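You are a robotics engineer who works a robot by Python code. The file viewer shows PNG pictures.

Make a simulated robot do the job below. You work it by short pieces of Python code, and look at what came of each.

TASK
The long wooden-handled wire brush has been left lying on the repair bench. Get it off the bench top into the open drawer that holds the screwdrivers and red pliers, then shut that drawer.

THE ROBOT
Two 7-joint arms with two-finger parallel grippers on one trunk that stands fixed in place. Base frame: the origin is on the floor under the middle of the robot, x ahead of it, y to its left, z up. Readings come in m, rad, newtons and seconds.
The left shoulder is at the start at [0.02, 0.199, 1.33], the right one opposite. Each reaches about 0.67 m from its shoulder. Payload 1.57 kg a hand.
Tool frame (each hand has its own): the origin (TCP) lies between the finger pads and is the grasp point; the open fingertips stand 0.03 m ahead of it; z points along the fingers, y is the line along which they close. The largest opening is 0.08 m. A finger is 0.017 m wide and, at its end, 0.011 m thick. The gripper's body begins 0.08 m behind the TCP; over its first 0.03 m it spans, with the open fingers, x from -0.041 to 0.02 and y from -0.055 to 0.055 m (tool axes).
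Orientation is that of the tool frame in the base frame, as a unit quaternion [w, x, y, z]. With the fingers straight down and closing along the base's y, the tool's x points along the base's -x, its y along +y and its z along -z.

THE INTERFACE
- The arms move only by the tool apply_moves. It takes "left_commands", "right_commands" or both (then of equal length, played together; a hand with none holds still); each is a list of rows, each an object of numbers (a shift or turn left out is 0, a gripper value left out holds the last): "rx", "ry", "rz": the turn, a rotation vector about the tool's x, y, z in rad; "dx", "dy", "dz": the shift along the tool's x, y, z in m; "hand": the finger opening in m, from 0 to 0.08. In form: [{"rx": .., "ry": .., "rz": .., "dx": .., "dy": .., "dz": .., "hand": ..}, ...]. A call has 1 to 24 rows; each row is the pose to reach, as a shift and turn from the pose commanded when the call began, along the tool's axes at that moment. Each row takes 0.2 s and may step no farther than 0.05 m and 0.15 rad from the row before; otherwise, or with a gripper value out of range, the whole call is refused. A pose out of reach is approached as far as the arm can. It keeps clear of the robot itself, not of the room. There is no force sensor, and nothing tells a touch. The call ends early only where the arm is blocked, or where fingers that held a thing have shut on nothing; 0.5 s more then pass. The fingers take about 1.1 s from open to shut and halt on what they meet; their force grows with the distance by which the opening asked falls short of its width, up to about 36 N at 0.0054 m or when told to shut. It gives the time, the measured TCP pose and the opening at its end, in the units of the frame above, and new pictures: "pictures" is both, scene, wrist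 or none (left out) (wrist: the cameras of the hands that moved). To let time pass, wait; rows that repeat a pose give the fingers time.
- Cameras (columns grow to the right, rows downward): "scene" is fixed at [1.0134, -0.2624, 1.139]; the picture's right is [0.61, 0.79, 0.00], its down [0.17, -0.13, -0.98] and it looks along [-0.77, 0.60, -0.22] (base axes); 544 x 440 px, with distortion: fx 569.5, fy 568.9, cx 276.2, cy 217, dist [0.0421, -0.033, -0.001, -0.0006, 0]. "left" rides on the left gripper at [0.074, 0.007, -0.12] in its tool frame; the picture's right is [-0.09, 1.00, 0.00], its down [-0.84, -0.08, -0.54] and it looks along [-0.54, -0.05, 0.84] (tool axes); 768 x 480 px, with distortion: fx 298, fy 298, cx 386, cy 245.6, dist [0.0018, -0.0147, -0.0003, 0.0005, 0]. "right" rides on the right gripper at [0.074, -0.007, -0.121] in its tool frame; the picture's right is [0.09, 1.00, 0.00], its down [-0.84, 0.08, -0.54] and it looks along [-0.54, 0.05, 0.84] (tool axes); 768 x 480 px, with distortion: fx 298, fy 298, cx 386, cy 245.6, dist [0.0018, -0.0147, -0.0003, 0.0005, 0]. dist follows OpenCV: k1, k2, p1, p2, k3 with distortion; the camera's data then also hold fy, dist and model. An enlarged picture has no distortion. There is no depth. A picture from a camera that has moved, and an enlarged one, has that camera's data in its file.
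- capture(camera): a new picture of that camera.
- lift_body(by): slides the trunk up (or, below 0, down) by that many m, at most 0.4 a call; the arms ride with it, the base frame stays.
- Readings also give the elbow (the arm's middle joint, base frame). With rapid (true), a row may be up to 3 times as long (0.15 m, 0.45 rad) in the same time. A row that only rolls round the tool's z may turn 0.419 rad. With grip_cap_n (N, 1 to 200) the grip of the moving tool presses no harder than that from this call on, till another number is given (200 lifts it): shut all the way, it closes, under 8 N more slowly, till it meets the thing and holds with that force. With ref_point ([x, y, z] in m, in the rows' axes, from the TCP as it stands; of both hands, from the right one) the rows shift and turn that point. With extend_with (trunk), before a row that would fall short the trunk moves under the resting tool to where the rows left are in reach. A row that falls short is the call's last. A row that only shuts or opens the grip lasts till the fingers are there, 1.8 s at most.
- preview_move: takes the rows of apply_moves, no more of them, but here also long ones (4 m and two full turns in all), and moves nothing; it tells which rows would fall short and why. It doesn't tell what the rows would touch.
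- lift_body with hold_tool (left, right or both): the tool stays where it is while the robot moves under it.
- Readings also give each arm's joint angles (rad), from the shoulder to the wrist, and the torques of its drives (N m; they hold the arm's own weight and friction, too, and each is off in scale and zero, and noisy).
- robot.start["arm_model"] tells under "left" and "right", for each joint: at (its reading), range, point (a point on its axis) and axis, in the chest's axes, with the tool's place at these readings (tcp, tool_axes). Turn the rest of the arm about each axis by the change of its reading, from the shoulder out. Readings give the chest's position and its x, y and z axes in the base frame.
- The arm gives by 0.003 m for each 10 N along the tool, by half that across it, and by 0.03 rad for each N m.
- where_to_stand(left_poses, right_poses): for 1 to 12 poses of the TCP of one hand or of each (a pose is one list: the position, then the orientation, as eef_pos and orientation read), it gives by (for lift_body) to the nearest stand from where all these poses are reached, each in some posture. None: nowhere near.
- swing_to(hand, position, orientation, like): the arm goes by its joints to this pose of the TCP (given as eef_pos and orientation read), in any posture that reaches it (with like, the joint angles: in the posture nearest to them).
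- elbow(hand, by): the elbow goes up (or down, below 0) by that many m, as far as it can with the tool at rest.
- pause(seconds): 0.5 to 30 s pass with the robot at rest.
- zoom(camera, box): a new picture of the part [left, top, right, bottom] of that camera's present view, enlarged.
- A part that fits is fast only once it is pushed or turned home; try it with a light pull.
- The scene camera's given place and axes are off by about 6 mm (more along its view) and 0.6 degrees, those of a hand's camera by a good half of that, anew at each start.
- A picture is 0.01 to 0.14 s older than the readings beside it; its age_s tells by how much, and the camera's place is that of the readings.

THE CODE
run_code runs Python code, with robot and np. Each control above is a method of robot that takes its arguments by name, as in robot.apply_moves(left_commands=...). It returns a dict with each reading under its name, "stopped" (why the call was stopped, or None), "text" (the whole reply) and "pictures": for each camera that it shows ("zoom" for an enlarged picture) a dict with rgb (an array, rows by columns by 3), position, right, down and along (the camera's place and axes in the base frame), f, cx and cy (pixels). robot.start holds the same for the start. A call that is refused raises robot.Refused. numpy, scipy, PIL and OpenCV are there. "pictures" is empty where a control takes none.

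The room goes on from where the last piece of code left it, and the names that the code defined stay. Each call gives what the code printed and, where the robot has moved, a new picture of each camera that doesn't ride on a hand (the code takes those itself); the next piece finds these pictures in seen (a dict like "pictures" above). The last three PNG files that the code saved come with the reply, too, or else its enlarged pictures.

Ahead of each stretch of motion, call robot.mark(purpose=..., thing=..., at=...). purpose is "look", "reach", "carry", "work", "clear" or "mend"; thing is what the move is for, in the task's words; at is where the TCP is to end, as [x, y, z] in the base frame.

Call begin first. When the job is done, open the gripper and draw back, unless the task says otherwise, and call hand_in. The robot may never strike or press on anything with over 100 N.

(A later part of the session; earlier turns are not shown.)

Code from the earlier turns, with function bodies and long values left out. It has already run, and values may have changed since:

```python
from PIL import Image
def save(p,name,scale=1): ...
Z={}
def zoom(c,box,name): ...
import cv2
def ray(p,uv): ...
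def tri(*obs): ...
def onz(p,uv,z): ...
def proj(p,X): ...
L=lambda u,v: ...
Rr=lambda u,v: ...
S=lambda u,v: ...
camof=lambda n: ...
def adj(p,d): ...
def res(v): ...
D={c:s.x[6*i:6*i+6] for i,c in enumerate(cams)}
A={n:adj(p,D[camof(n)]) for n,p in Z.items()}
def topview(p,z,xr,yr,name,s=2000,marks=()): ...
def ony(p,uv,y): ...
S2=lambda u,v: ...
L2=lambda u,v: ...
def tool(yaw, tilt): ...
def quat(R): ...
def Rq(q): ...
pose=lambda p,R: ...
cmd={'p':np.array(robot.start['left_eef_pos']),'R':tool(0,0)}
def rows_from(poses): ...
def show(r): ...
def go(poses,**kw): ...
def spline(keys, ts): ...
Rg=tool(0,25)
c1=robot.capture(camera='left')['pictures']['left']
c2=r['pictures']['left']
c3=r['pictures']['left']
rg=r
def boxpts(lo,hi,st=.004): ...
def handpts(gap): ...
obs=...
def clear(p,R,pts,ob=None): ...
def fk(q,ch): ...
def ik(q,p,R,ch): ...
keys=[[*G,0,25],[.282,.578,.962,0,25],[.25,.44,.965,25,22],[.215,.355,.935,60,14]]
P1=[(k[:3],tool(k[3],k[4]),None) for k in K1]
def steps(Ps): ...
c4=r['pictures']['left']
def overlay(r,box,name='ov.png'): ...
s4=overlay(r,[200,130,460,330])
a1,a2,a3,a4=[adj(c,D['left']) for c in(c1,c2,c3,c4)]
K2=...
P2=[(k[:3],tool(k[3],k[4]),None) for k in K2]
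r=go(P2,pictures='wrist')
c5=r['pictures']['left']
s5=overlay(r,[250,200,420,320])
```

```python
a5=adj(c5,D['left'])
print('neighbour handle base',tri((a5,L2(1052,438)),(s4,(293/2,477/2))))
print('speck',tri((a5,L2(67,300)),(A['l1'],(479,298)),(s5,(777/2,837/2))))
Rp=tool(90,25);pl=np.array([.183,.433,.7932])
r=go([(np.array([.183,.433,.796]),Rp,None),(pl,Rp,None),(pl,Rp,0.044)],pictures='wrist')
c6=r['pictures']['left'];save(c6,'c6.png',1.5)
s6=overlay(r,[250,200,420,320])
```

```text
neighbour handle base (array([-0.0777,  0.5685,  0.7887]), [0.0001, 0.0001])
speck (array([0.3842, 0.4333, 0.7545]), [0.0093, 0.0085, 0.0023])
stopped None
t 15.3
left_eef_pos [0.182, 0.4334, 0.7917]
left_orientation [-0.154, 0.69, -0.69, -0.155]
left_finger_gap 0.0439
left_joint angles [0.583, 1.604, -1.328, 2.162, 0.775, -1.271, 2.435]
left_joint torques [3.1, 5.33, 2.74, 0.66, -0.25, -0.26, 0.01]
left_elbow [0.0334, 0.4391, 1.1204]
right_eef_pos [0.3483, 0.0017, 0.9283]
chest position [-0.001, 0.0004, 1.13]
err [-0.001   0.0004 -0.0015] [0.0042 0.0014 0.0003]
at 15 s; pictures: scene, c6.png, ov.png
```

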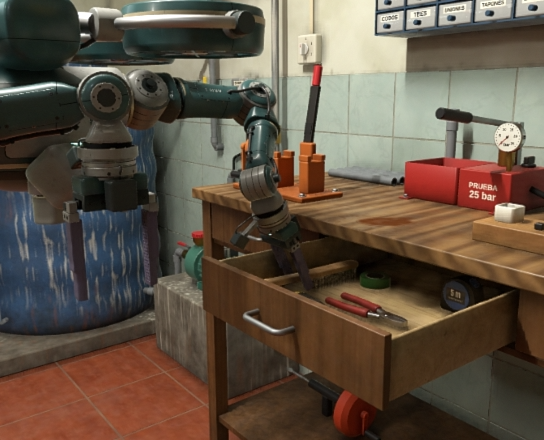

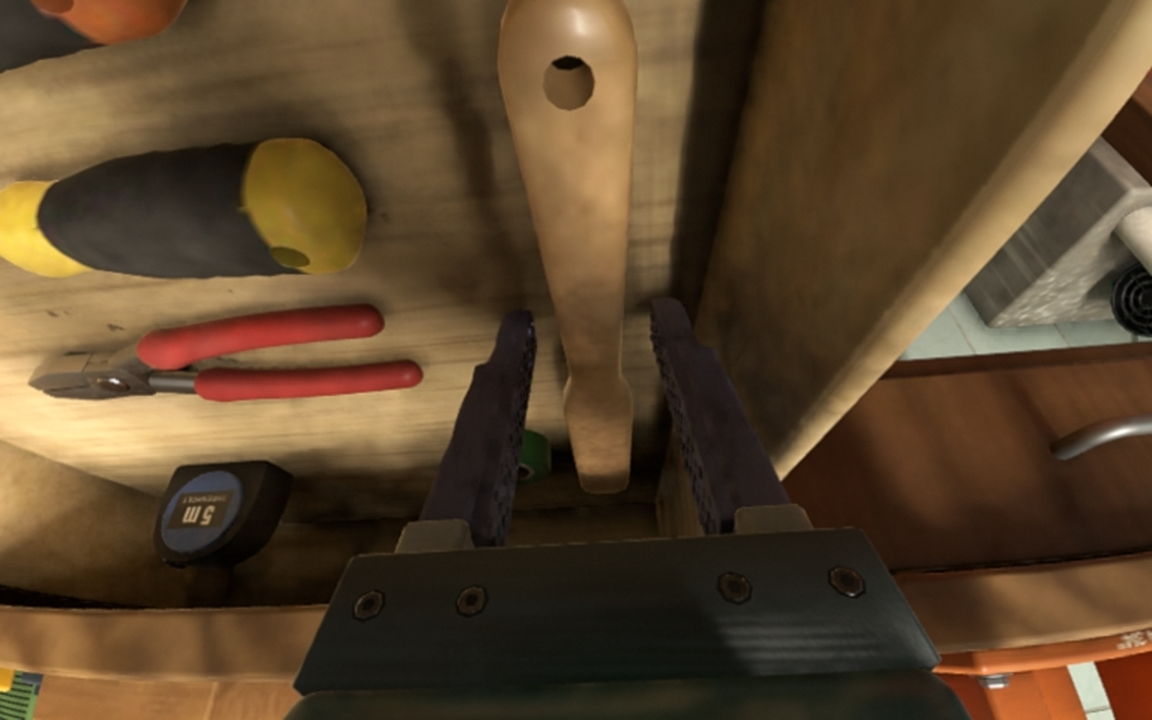

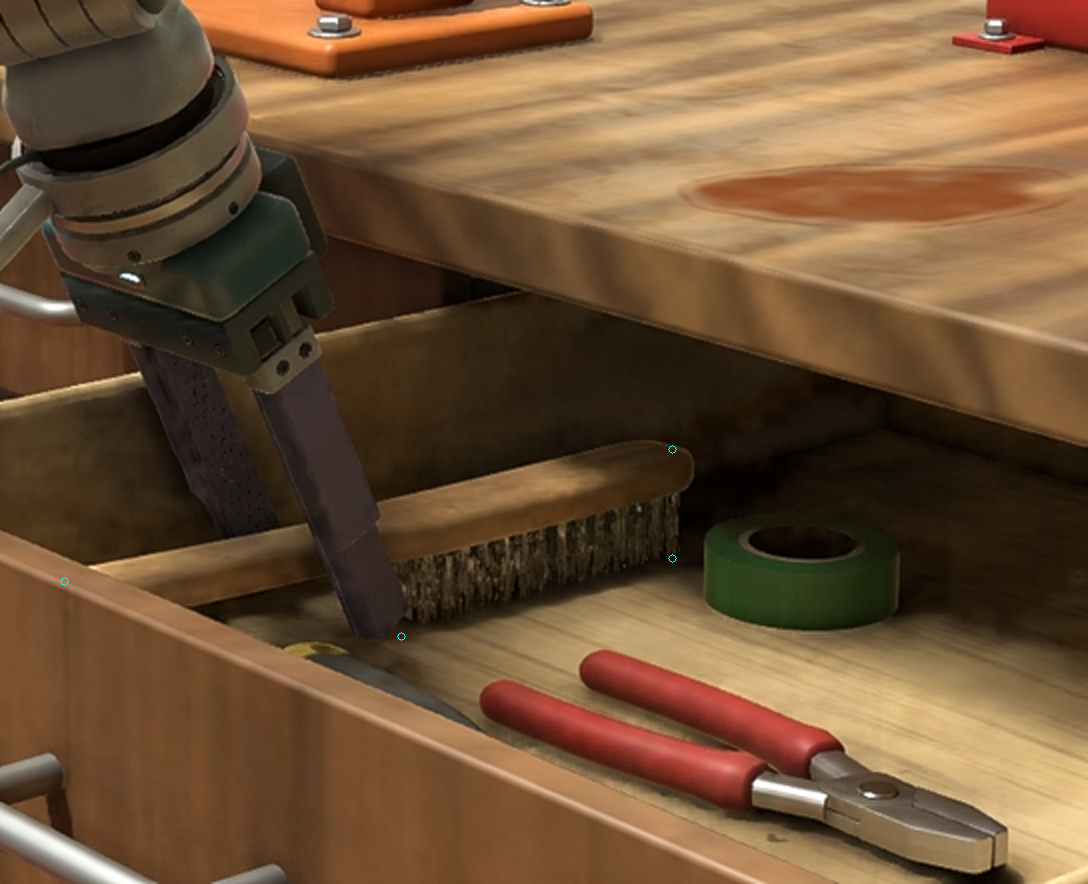

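```python
ob2=dict(obs);ob2.update({'handle':([.30,.22,.789],[.40,.255,.801]),'rhand':([.30,-.06,.89],[.395,.058,1.19]),'rcam':([.24,-.04,1.02],[.30,.025,1.09]),'brush':([.168,.33,.75],[.196,.6,.793])})
k0=[*cmd['p'],90,25]
K3=spline([k0,[.184,.424,.845,90,20],[.275,.335,.912,90,8],[.340,.215,.900,90,2],[.348,.196,.808,90,2]],[0,3,8,13,18])
q=r['left_joint angles']
for i,k in enumerate(K3):
    R=tool(k[3],k[4]);q,el=ik(q,k[:3],R,np.array([0,0,1.13]))
    print(k.round(3),q.round(2),el.round(2),clear(k[:3],R,handpts(.044),ob2))
P3=[(k[:3],tool(k[3],k[4]),None if i<3 else .02) for i,k in enumerate(K3)]
def pushpose(yb,t):
    R=tool(90,t);return (np.array([.348,yb,.795])-R[:,2]*.012+R[:,0]*.0135,R,None)
print(steps(P3),pushpose(.2255,2)[0],pushpose(.53,28)[0],clear(*pushpose(.535,28)[:2],handpts(.02),{'bench':obs['bench']}))
print(robot.preview_move(left_commands=rows_from(P3+[pushpose(.23,2),pushpose(.33,10),pushpose(.45,28),pushpose(.535,28)]))['text'])
```

```text
[ 0.183  0.432  0.803 90.    24.134] [ 0.6   1.64 -1.31  2.19  0.83 -1.27  2.4 ] [0.03 0.44 1.13] {'front': 20, 'side': 9, 'floor': 24, 'sd': 34, 'brush': 0}
[ 0.183  0.428  0.825 90.    22.158] [ 0.64  1.71 -1.27  2.24  0.93 -1.28  2.35] [0.02 0.44 1.14] {'front': 36, 'side': 9, 'sd': 41, 'brush': 0}
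[ 0.184  0.424  0.845 90.    20.   ] [ 0.68  1.77 -1.22  2.28  1.03 -1.28  2.28] [0.01 0.44 1.15] {'side': 12, 'brush': 20}
[ 0.191  0.415  0.862 90.    17.768] [ 0.72  1.78 -1.16  2.29  1.14 -1.33  2.24] [0.01 0.44 1.16] {'side': 21, 'brush': 37}
[ 0.209  0.399  0.88  90.    15.149] [ 0.78  1.72 -1.07  2.27  1.25 -1.43  2.2 ] [0.02 0.44 1.15] {'side': 41}
[ 0.232  0.379  0.896 90.    12.446] [ 0.84  1.61 -0.99  2.21  1.32 -1.56  2.2 ] [0.04 0.44 1.13] {}
[ 0.256  0.357  0.907 90.     9.962] [ 0.9   1.47 -0.93  2.15  1.36 -1.69  2.22] [0.07 0.43 1.11] {}
[ 0.275  0.335  0.912 90.     8.   ] [ 0.95  1.34 -0.91  2.09  1.37 -1.76  2.25] [0.09 0.43 1.1 ] {}
[ 0.291  0.31   0.911 90.     6.352] [ 0.98  1.22 -0.92  2.04  1.36 -1.81  2.3 ] [0.11 0.42 1.09] {}
[ 0.307  0.281  0.91  90.     4.736] [ 1.02  1.09 -0.94  1.99  1.34 -1.85  2.36] [0.14 0.4  1.08] {'front': 33}
[ 0.322  0.252  0.907 90.     3.344] [ 1.05  0.97 -0.96  1.93  1.31 -1.87  2.41] [0.16 0.38 1.07] {'front': 31}
[ 0.334  0.228  0.904 90.     2.368] [ 1.07  0.87 -0.98  1.87  1.29 -1.87  2.44] [0.18 0.37 1.06] {'front': 32}
[ 0.34   0.215  0.9   90.     2.   ] [ 1.08  0.82 -0.99  1.84  1.27 -1.87  2.45] [0.19 0.36 1.06] {'front': 38}
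[ 0.343  0.209  0.888 90.     2.   ] [ 1.06  0.79 -1.02  1.82  1.24 -1.84  2.45] [0.19 0.35 1.05] {'front': 37, 'rhand': 40}
[ 0.345  0.204  0.865 90.     2.   ] [ 1.02  0.77 -1.05  1.79  1.19 -1.79  2.45] [0.19 0.35 1.04] {'front': 40, 'handle': 34, 'rhand': 35}
[ 0.347  0.2    0.838 90.     2.   ] [ 0.97  0.74 -1.08  1.74  1.13 -1.72  2.43] [0.18 0.34 1.03] {'front': 44, 'handle': 13, 'rhand': 31}
[ 0.348  0.197  0.817 90.     2.   ] [ 0.93  0.72 -1.1   1.7   1.09 -1.66  2.42] [0.18 0.34 1.02] {'handle': 13, 'rhand': 28}
[ 0.348  0.196  0.808 90.     2.   ] [ 0.92  0.71 -1.11  1.68  1.07 -1.64  2.41] [0.18 0.34 1.02] {'handle': 14, 'rhand': 27}
(np.float64(0.0347643541557584), 0.04717378319996036) [0.348  0.2116 0.8065] [0.348  0.5124 0.7993] {'bench': 18}
every row is in reach
at 15 s; pictures: scene
```

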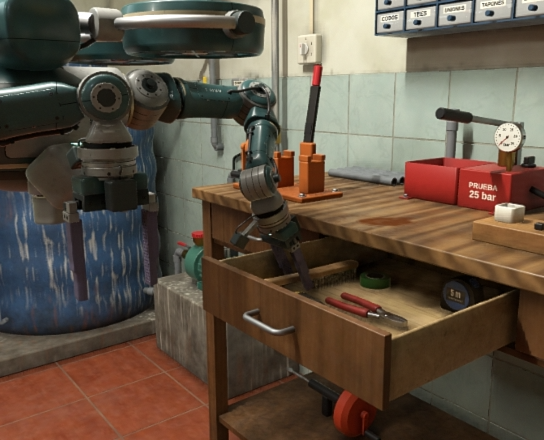

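```python
robot.mark(purpose='reach',thing='drawer',at=[.348,.196,.808])
r=go(P3,pictures='wrist');c7=r['pictures']['left'];save(c7,'c7.png',1.5)
zoom('scene',[190,220,420,360],'s7')
```

```text
stopped None
t 19.3
left_eef_pos [0.3469, 0.1962, 0.8059]
left_orientation [-0.013, 0.707, -0.707, -0.012]
left_finger_gap 0.0195
left_joint angles [0.967, 0.735, -1.194, 1.679, 1.108, -1.592, 2.431]
left_joint torques [7.61, 1.79, 3.71, 1.59, -0.1, 0.1, 0.07]
left_elbow [0.1865, 0.3406, 1.0286]
right_eef_pos [0.3483, 0.0018, 0.9284]
chest position [-0.001, 0.0004, 1.1303]
err [-0.0011  0.0002 -0.0021] [ 0.0005 -0.0014 -0.    ]
s7 (442, 544, 3) {'position': array([ 1.0134, -0.2624,  1.139 ]), 'right': array([0.6119, 0.7909, 0.    ]), 'down': array([ 0.173 , -0.1338, -0.9758]), 'along': array([-0.7718,  0.5971, -0.2187]), 'f': 1349.6, 'cx': 203.9, 'cy': 47.8, 'age_s': 0.111}
at 19 s; pictures: scene, c7.png, s7.png
```

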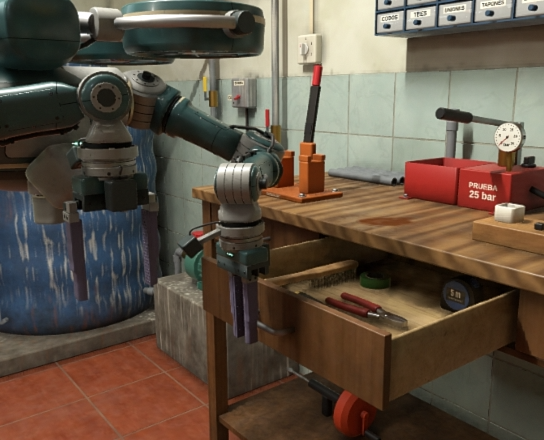

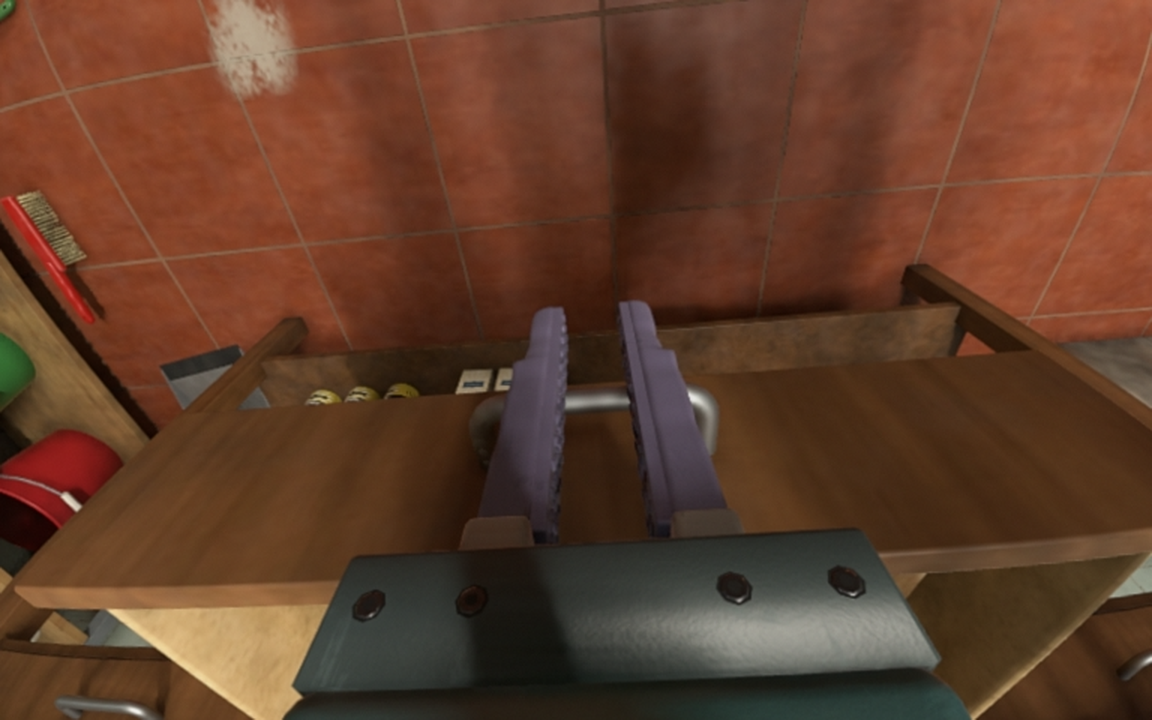

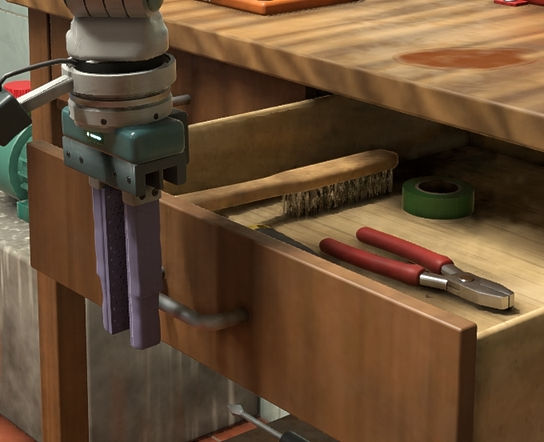

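```python
st=np.array([4,6,6,7,9,12,15,17,18,18,18,18,18,18,18,18,17,15,13,11,8,6,3.5,1.5]);yb=.21+np.cumsum(st)/st.sum()*(.505-.21)
u=np.clip((yb-.25)/(.47-.25),0,1);tl=2+26*(3*u**2-2*u**3)
P4=[pushpose(y,t) for y,t in zip(yb,tl)]
P4=[(p+[0,0,.0015],R,h) for p,R,h in P4]
print(steps(P4),[clear(p,R,handpts(.02),{k:ob2[k] for k in('bench','rhand','rcam')}) for p,R,h in P4[::4]])
robot.mark(purpose='work',thing='drawer',at=[float(v) for v in pushpose(.526,28)[0]])
r=go(P4,pictures='wrist');c8=r['pictures']['left'];save(c8,'c8.png',1.5)
zoom('scene',[290,210,544,380],'s8')
```

```text
(np.float64(0.017809379180129013), 0.05534206959443223) [{'rhand': 31}, {}, {}, {}, {}, {}]
stopped None
t 24.5
left_eef_pos [0.3483, 0.4867, 0.7995]
left_orientation [-0.17, 0.687, -0.686, -0.17]
left_finger_gap 0.0196
left_joint angles [0.944, 1.059, -1.237, 1.225, 0.873, -1.368, 1.848]
left_joint torques [7.67, 4.11, 3.54, 0.28, -0.62, -0.09, 0.01]
left_elbow [0.1382, 0.3977, 1.0589]
right_eef_pos [0.3482, 0.0015, 0.9284]
chest position [0.0002, -0.0006, 1.1309]
err [ 0.0003 -0.0007 -0.0013] [-0.0032 -0.0003  0.0014]
s8 (442, 544, 3) {'position': array([ 1.0134, -0.2624,  1.139 ]), 'right': array([0.6119, 0.7909, 0.    ]), 'down': array([ 0.173 , -0.1338, -0.9758]), 'along': array([-0.7718,  0.5971, -0.2187]), 'f': 1228.4, 'cx': -29.8, 'cy': 52.7, 'age_s': 0.099}
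at 24 s; pictures: scene, c8.png, s8.png
```

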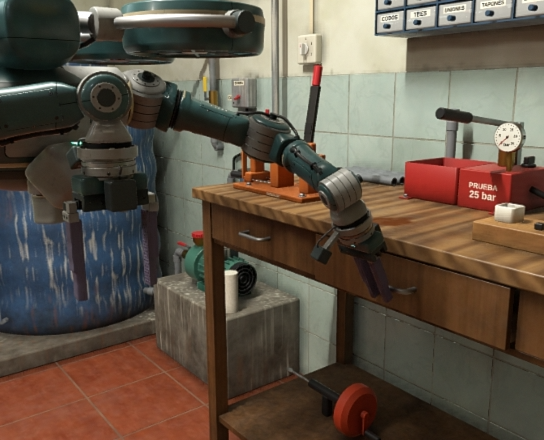

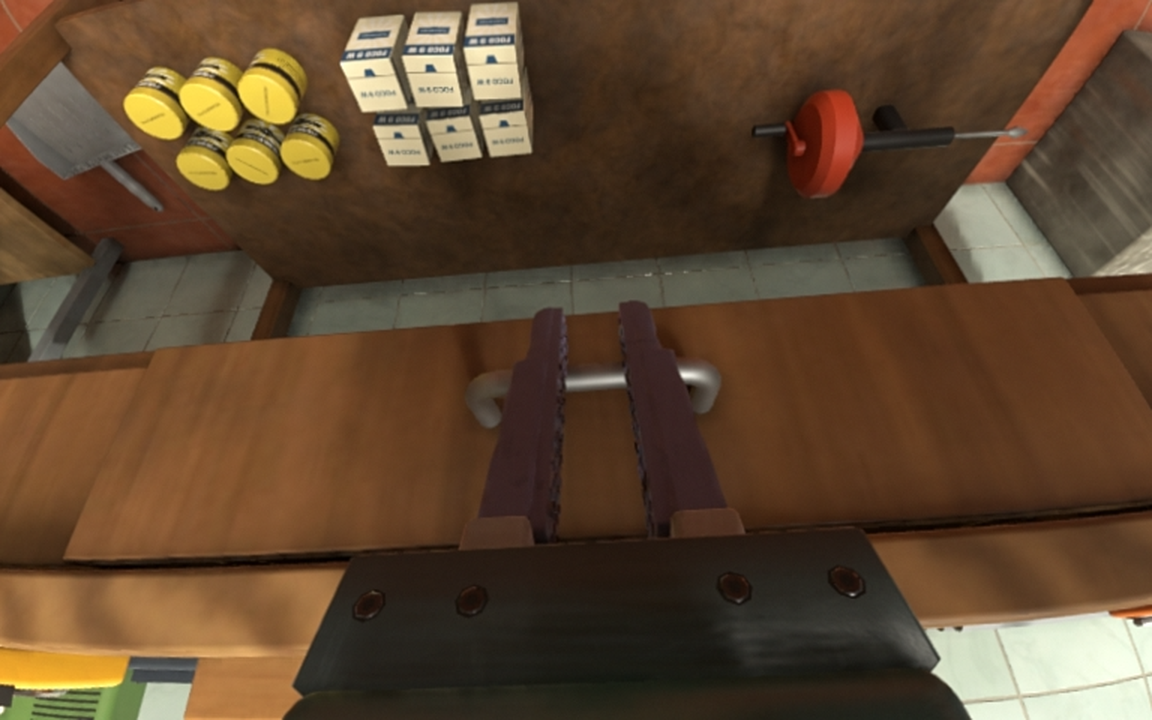

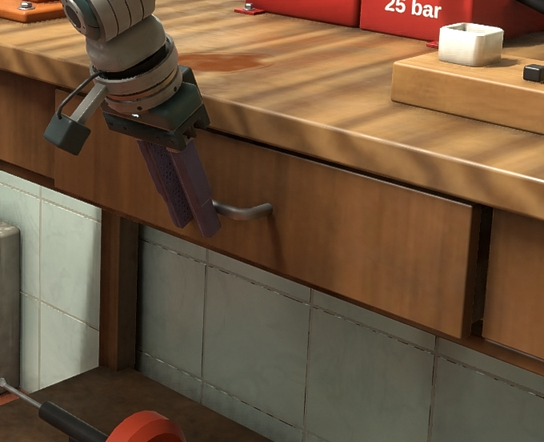

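```python
a8=adj(c8,D['left']);s8=adj(Z['s8'],D['scene'])
c=tri((a8,L2(154,349)),(s8,(461,338)));print('corner',c);zb=c[0][2]
print('ours',[onz(a8,L2(*uv),zb) for uv in[(154,349),(1067,279)]])
print('neigh',[onz(a8,L2(*uv),zb) for uv in[(0,379),(145,367),(1077,294),(1151,288)]])
print('scene',onz(s8,(461,338),zb),onz(s8,(482,335),zb))
zoom('left',[50,205,170,280],'l8');zoom('left',[660,155,768,225],'l9')
```

```text
corner (array([0.573 , 0.5371, 0.7442]), [0.0002, 0.0002])
ours [array([0.5726, 0.5367, 0.7442]), array([0.1212, 0.5396, 0.7442])]
neigh [array([0.6917, 0.5518, 0.7442]), array([0.5934, 0.5525, 0.7442]), array([0.105 , 0.5528, 0.7442]), array([0.0651, 0.552 , 0.7442])]
scene [0.5727 0.5377 0.7442] [0.5796 0.5544 0.7442]
l8 (480, 768, 3) {'position': array([0.341 , 0.3668, 0.8715]), 'right': array([-0.9962,  0.0779,  0.0407]), 'down': array([0.0736, 0.4858, 0.8709]), 'along': array([ 0.0481,  0.8705, -0.4898]), 'f': 1784.9, 'cx': 2066.9, 'cy': 258.1, 'age_s': 0.102}
l9 (480, 768, 3) {'position': array([0.341 , 0.3668, 0.8715]), 'right': array([-0.9962,  0.0779,  0.0407]), 'down': array([0.0736, 0.4858, 0.8709]), 'along': array([ 0.0481,  0.8705, -0.4898]), 'f': 1828.9, 'cx': -1695.0, 'cy': 594.9, 'age_s': 0.102}
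at 24 s; pictures: l8.png, l9.png
```

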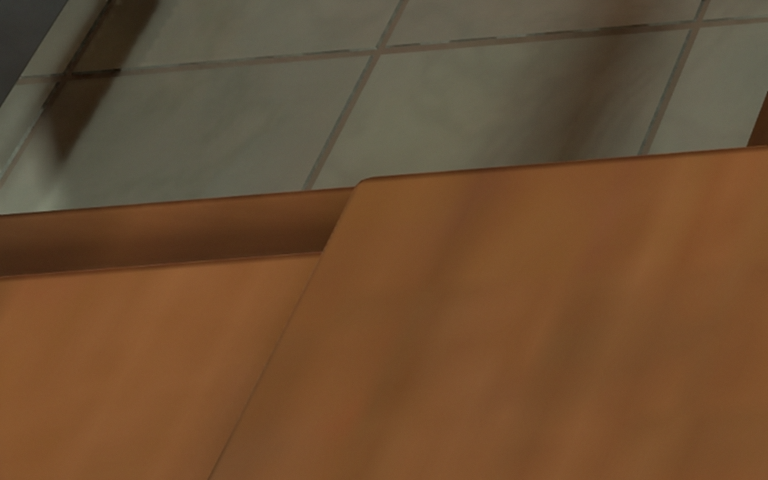

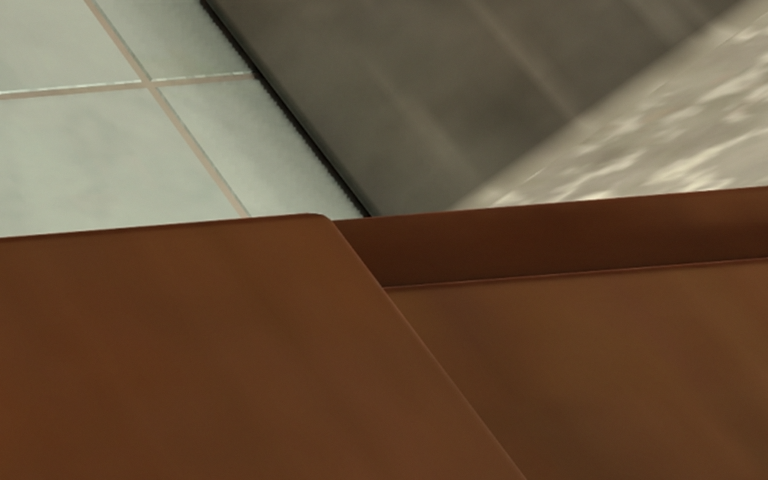

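```python
l8=adj(Z['l8'],D['left']);l9=adj(Z['l9'],D['left'])
g=[onz(l8,(310,253),zb)[1]-onz(l8,(380,177),zb)[1],onz(l9,(395,288),zb)[1]-onz(l9,(305,214),zb)[1]];print(g)
d=float(np.clip(np.mean(g),.012,.018))+.0025
p0=cmd['p'].copy();R0=cmd['R']
r=go([(p0+[0,d*f,0],R0,None) for f in(.2,.5,.75,.92,1)],pictures='wrist');c9=r['pictures']['left'];save(c9,'c9.png',1.5)
zoom('left',[50,205,170,280],'l8');zoom('left',[660,155,768,225],'l9')
```

```text
[np.float64(0.015999999999999903), np.float64(0.016199999999999992)]
stopped None
t 25.9
left_eef_pos [0.3473, 0.504, 0.7969]
left_orientation [-0.169, 0.688, -0.686, -0.168]
left_finger_gap 0.0196
left_joint angles [0.946, 1.056, -1.225, 1.138, 0.887, -1.323, 1.775]
left_joint torques [7.47, 6.41, 3.25, -0.73, -1.44, -0.15, -0.04]
left_elbow [0.1381, 0.3934, 1.0574]
right_eef_pos [0.3479, 0.0016, 0.9267]
chest position [0.0008, -0.0016, 1.1306]
err [-0.0007 -0.002  -0.0039] [-0.0076 -0.0021  0.0024]
l8 (480, 768, 3) {'position': array([0.3412, 0.3842, 0.8697]), 'right': array([-0.9962,  0.0766,  0.0408]), 'down': array([0.0732, 0.4897, 0.8688]), 'along': array([ 0.0465,  0.8685, -0.4935]), 'f': 1784.9, 'cx': 2066.9, 'cy': 258.1, 'age_s': 0.12}
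l9 (480, 768, 3) {'position': array([0.3412, 0.3842, 0.8697]), 'right': array([-0.9962,  0.0766,  0.0408]), 'down': array([0.0732, 0.4897, 0.8688]), 'along': array([ 0.0465,  0.8685, -0.4935]), 'f': 1828.9, 'cx': -1695.0, 'cy': 594.9, 'age_s': 0.12}
at 26 s; pictures: scene, c9.png, l8.png, l9.png
```

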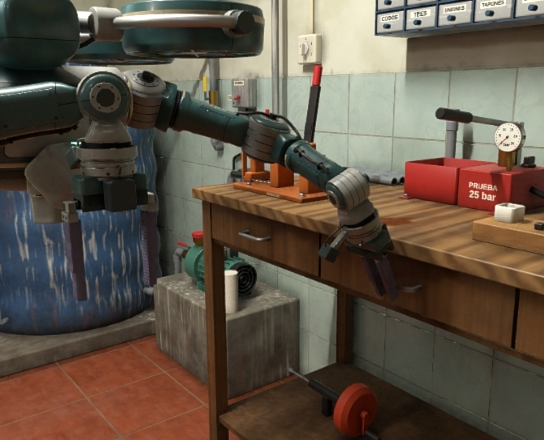

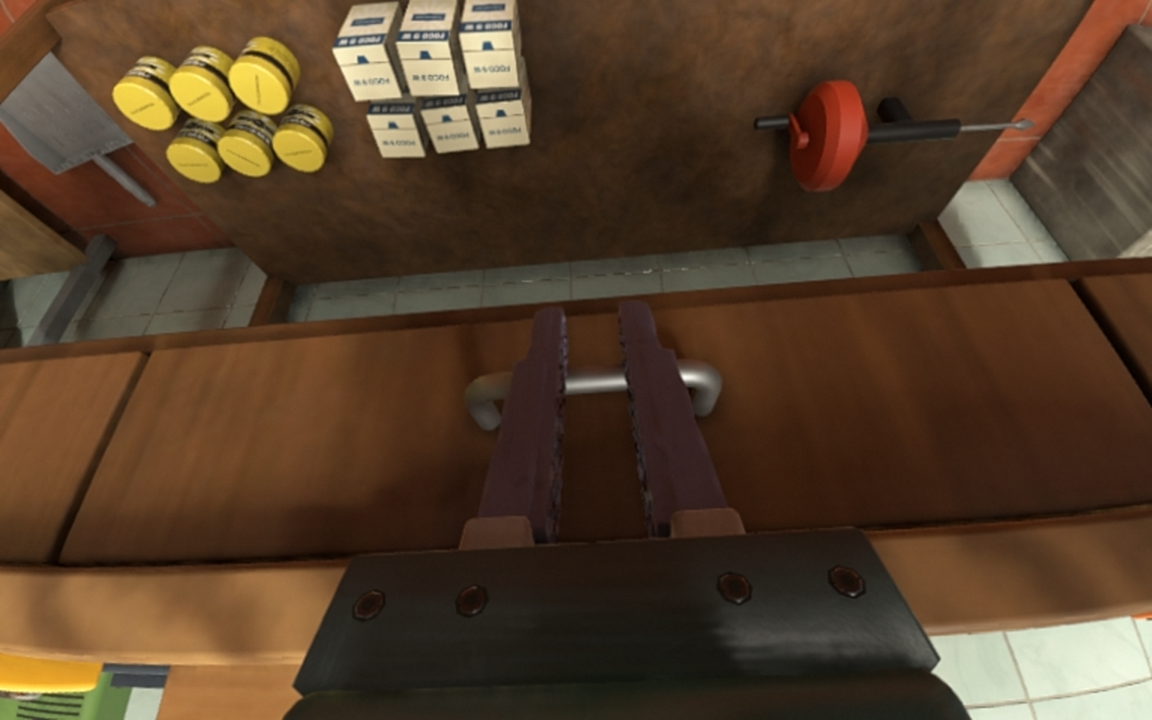

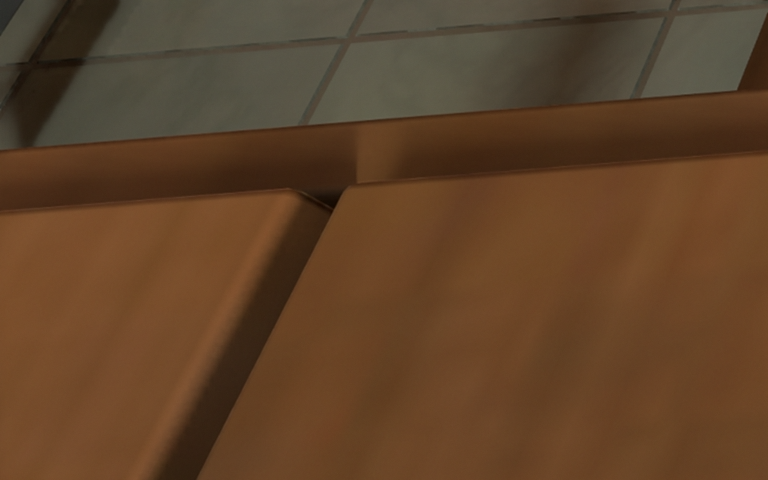

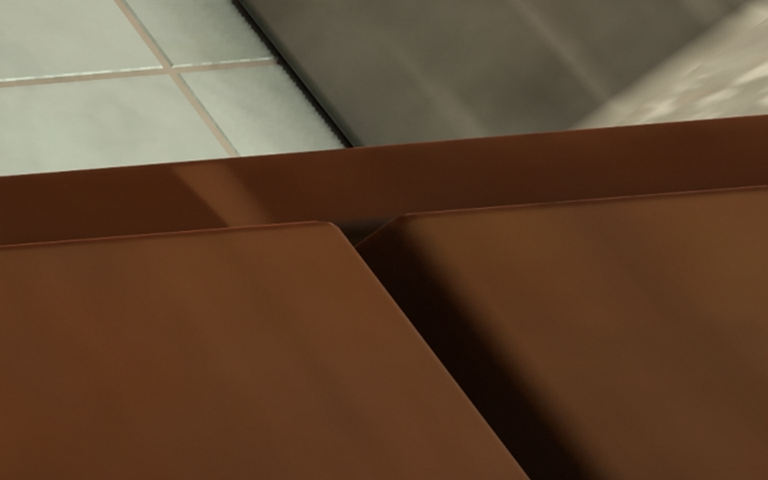

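```python
end=[.345,.39,.90]
robot.mark(purpose='clear',thing='drawer',at=end)
K5=spline([[*cmd['p'],90,28],[.348,.475,.806,90,28],[*end,90,20]],[0,2,8])
r=go([(k[:3],tool(k[3],k[4]),None if i<2 else .08) for i,k in enumerate(K5)],pictures='wrist')
save(r['pictures']['left'],'c10.png',1.5)
zoom('scene',[190,130,544,400],'s10')
```

```text
stopped None
t 28.3
left_eef_pos [0.3447, 0.3903, 0.8975]
left_orientation [0.121, -0.696, 0.698, 0.121]
left_finger_gap 0.0799
left_joint angles [1.15, 1.121, -1.15, 1.672, 1.086, -1.789, 2.035]
left_joint torques [6.81, 2.47, 4.1, 0.81, -0.21, -0.06, 0.01]
left_elbow [0.1387, 0.4037, 1.091]
right_eef_pos [0.3485, 0.0029, 0.9285]
chest position [0.0002, -0.0001, 1.1298]
err [-0.0003  0.0003 -0.0025] [-0.0053  0.0005 -0.0028]
s10 (442, 544, 3) {'position': array([ 1.0134, -0.2624,  1.139 ]), 'right': array([0.6119, 0.7909, 0.    ]), 'down': array([ 0.173 , -0.1338, -0.9758]), 'along': array([-0.7718,  0.5971, -0.2187]), 'f': 880.0, 'cx': 132.9, 'cy': 146.8, 'age_s': 0.102}
at 28 s; pictures: scene, c10.png, s10.png
```

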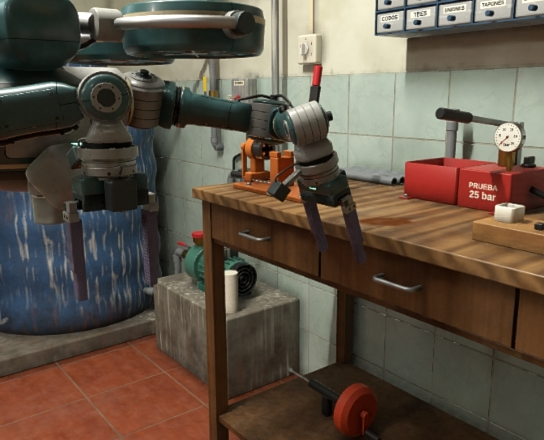

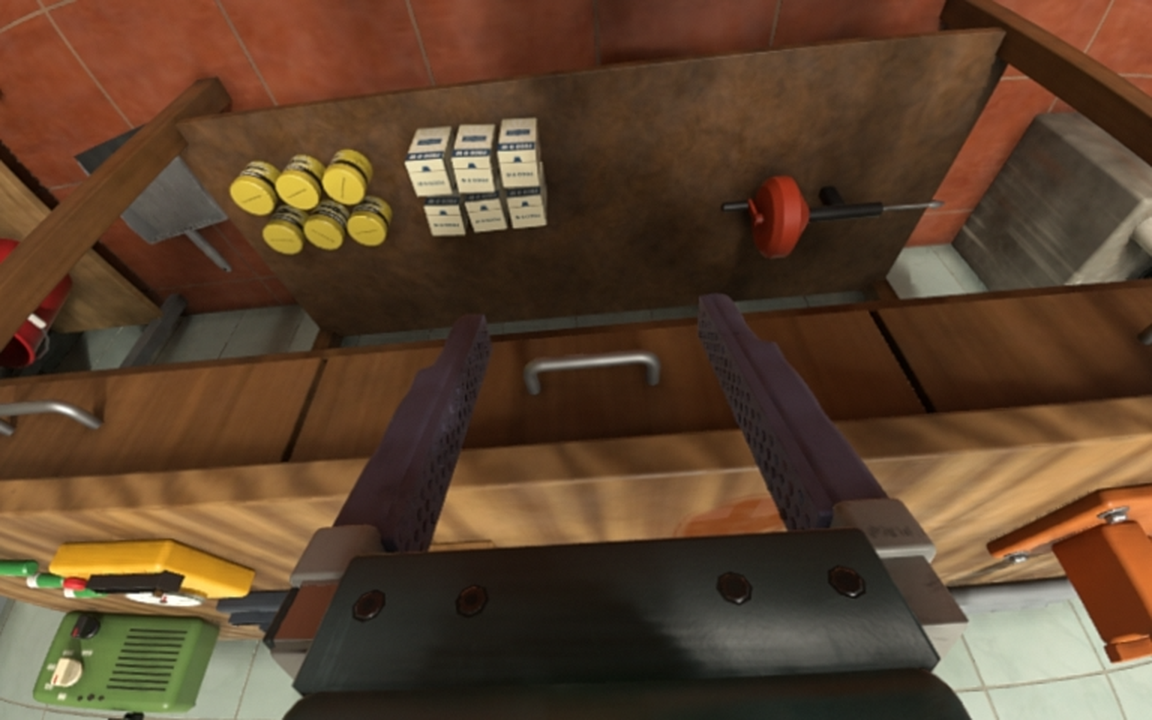

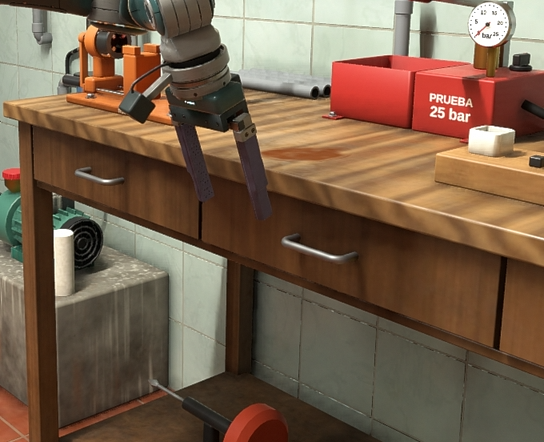

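Request:
hand_in()

```text
Handed in.
```

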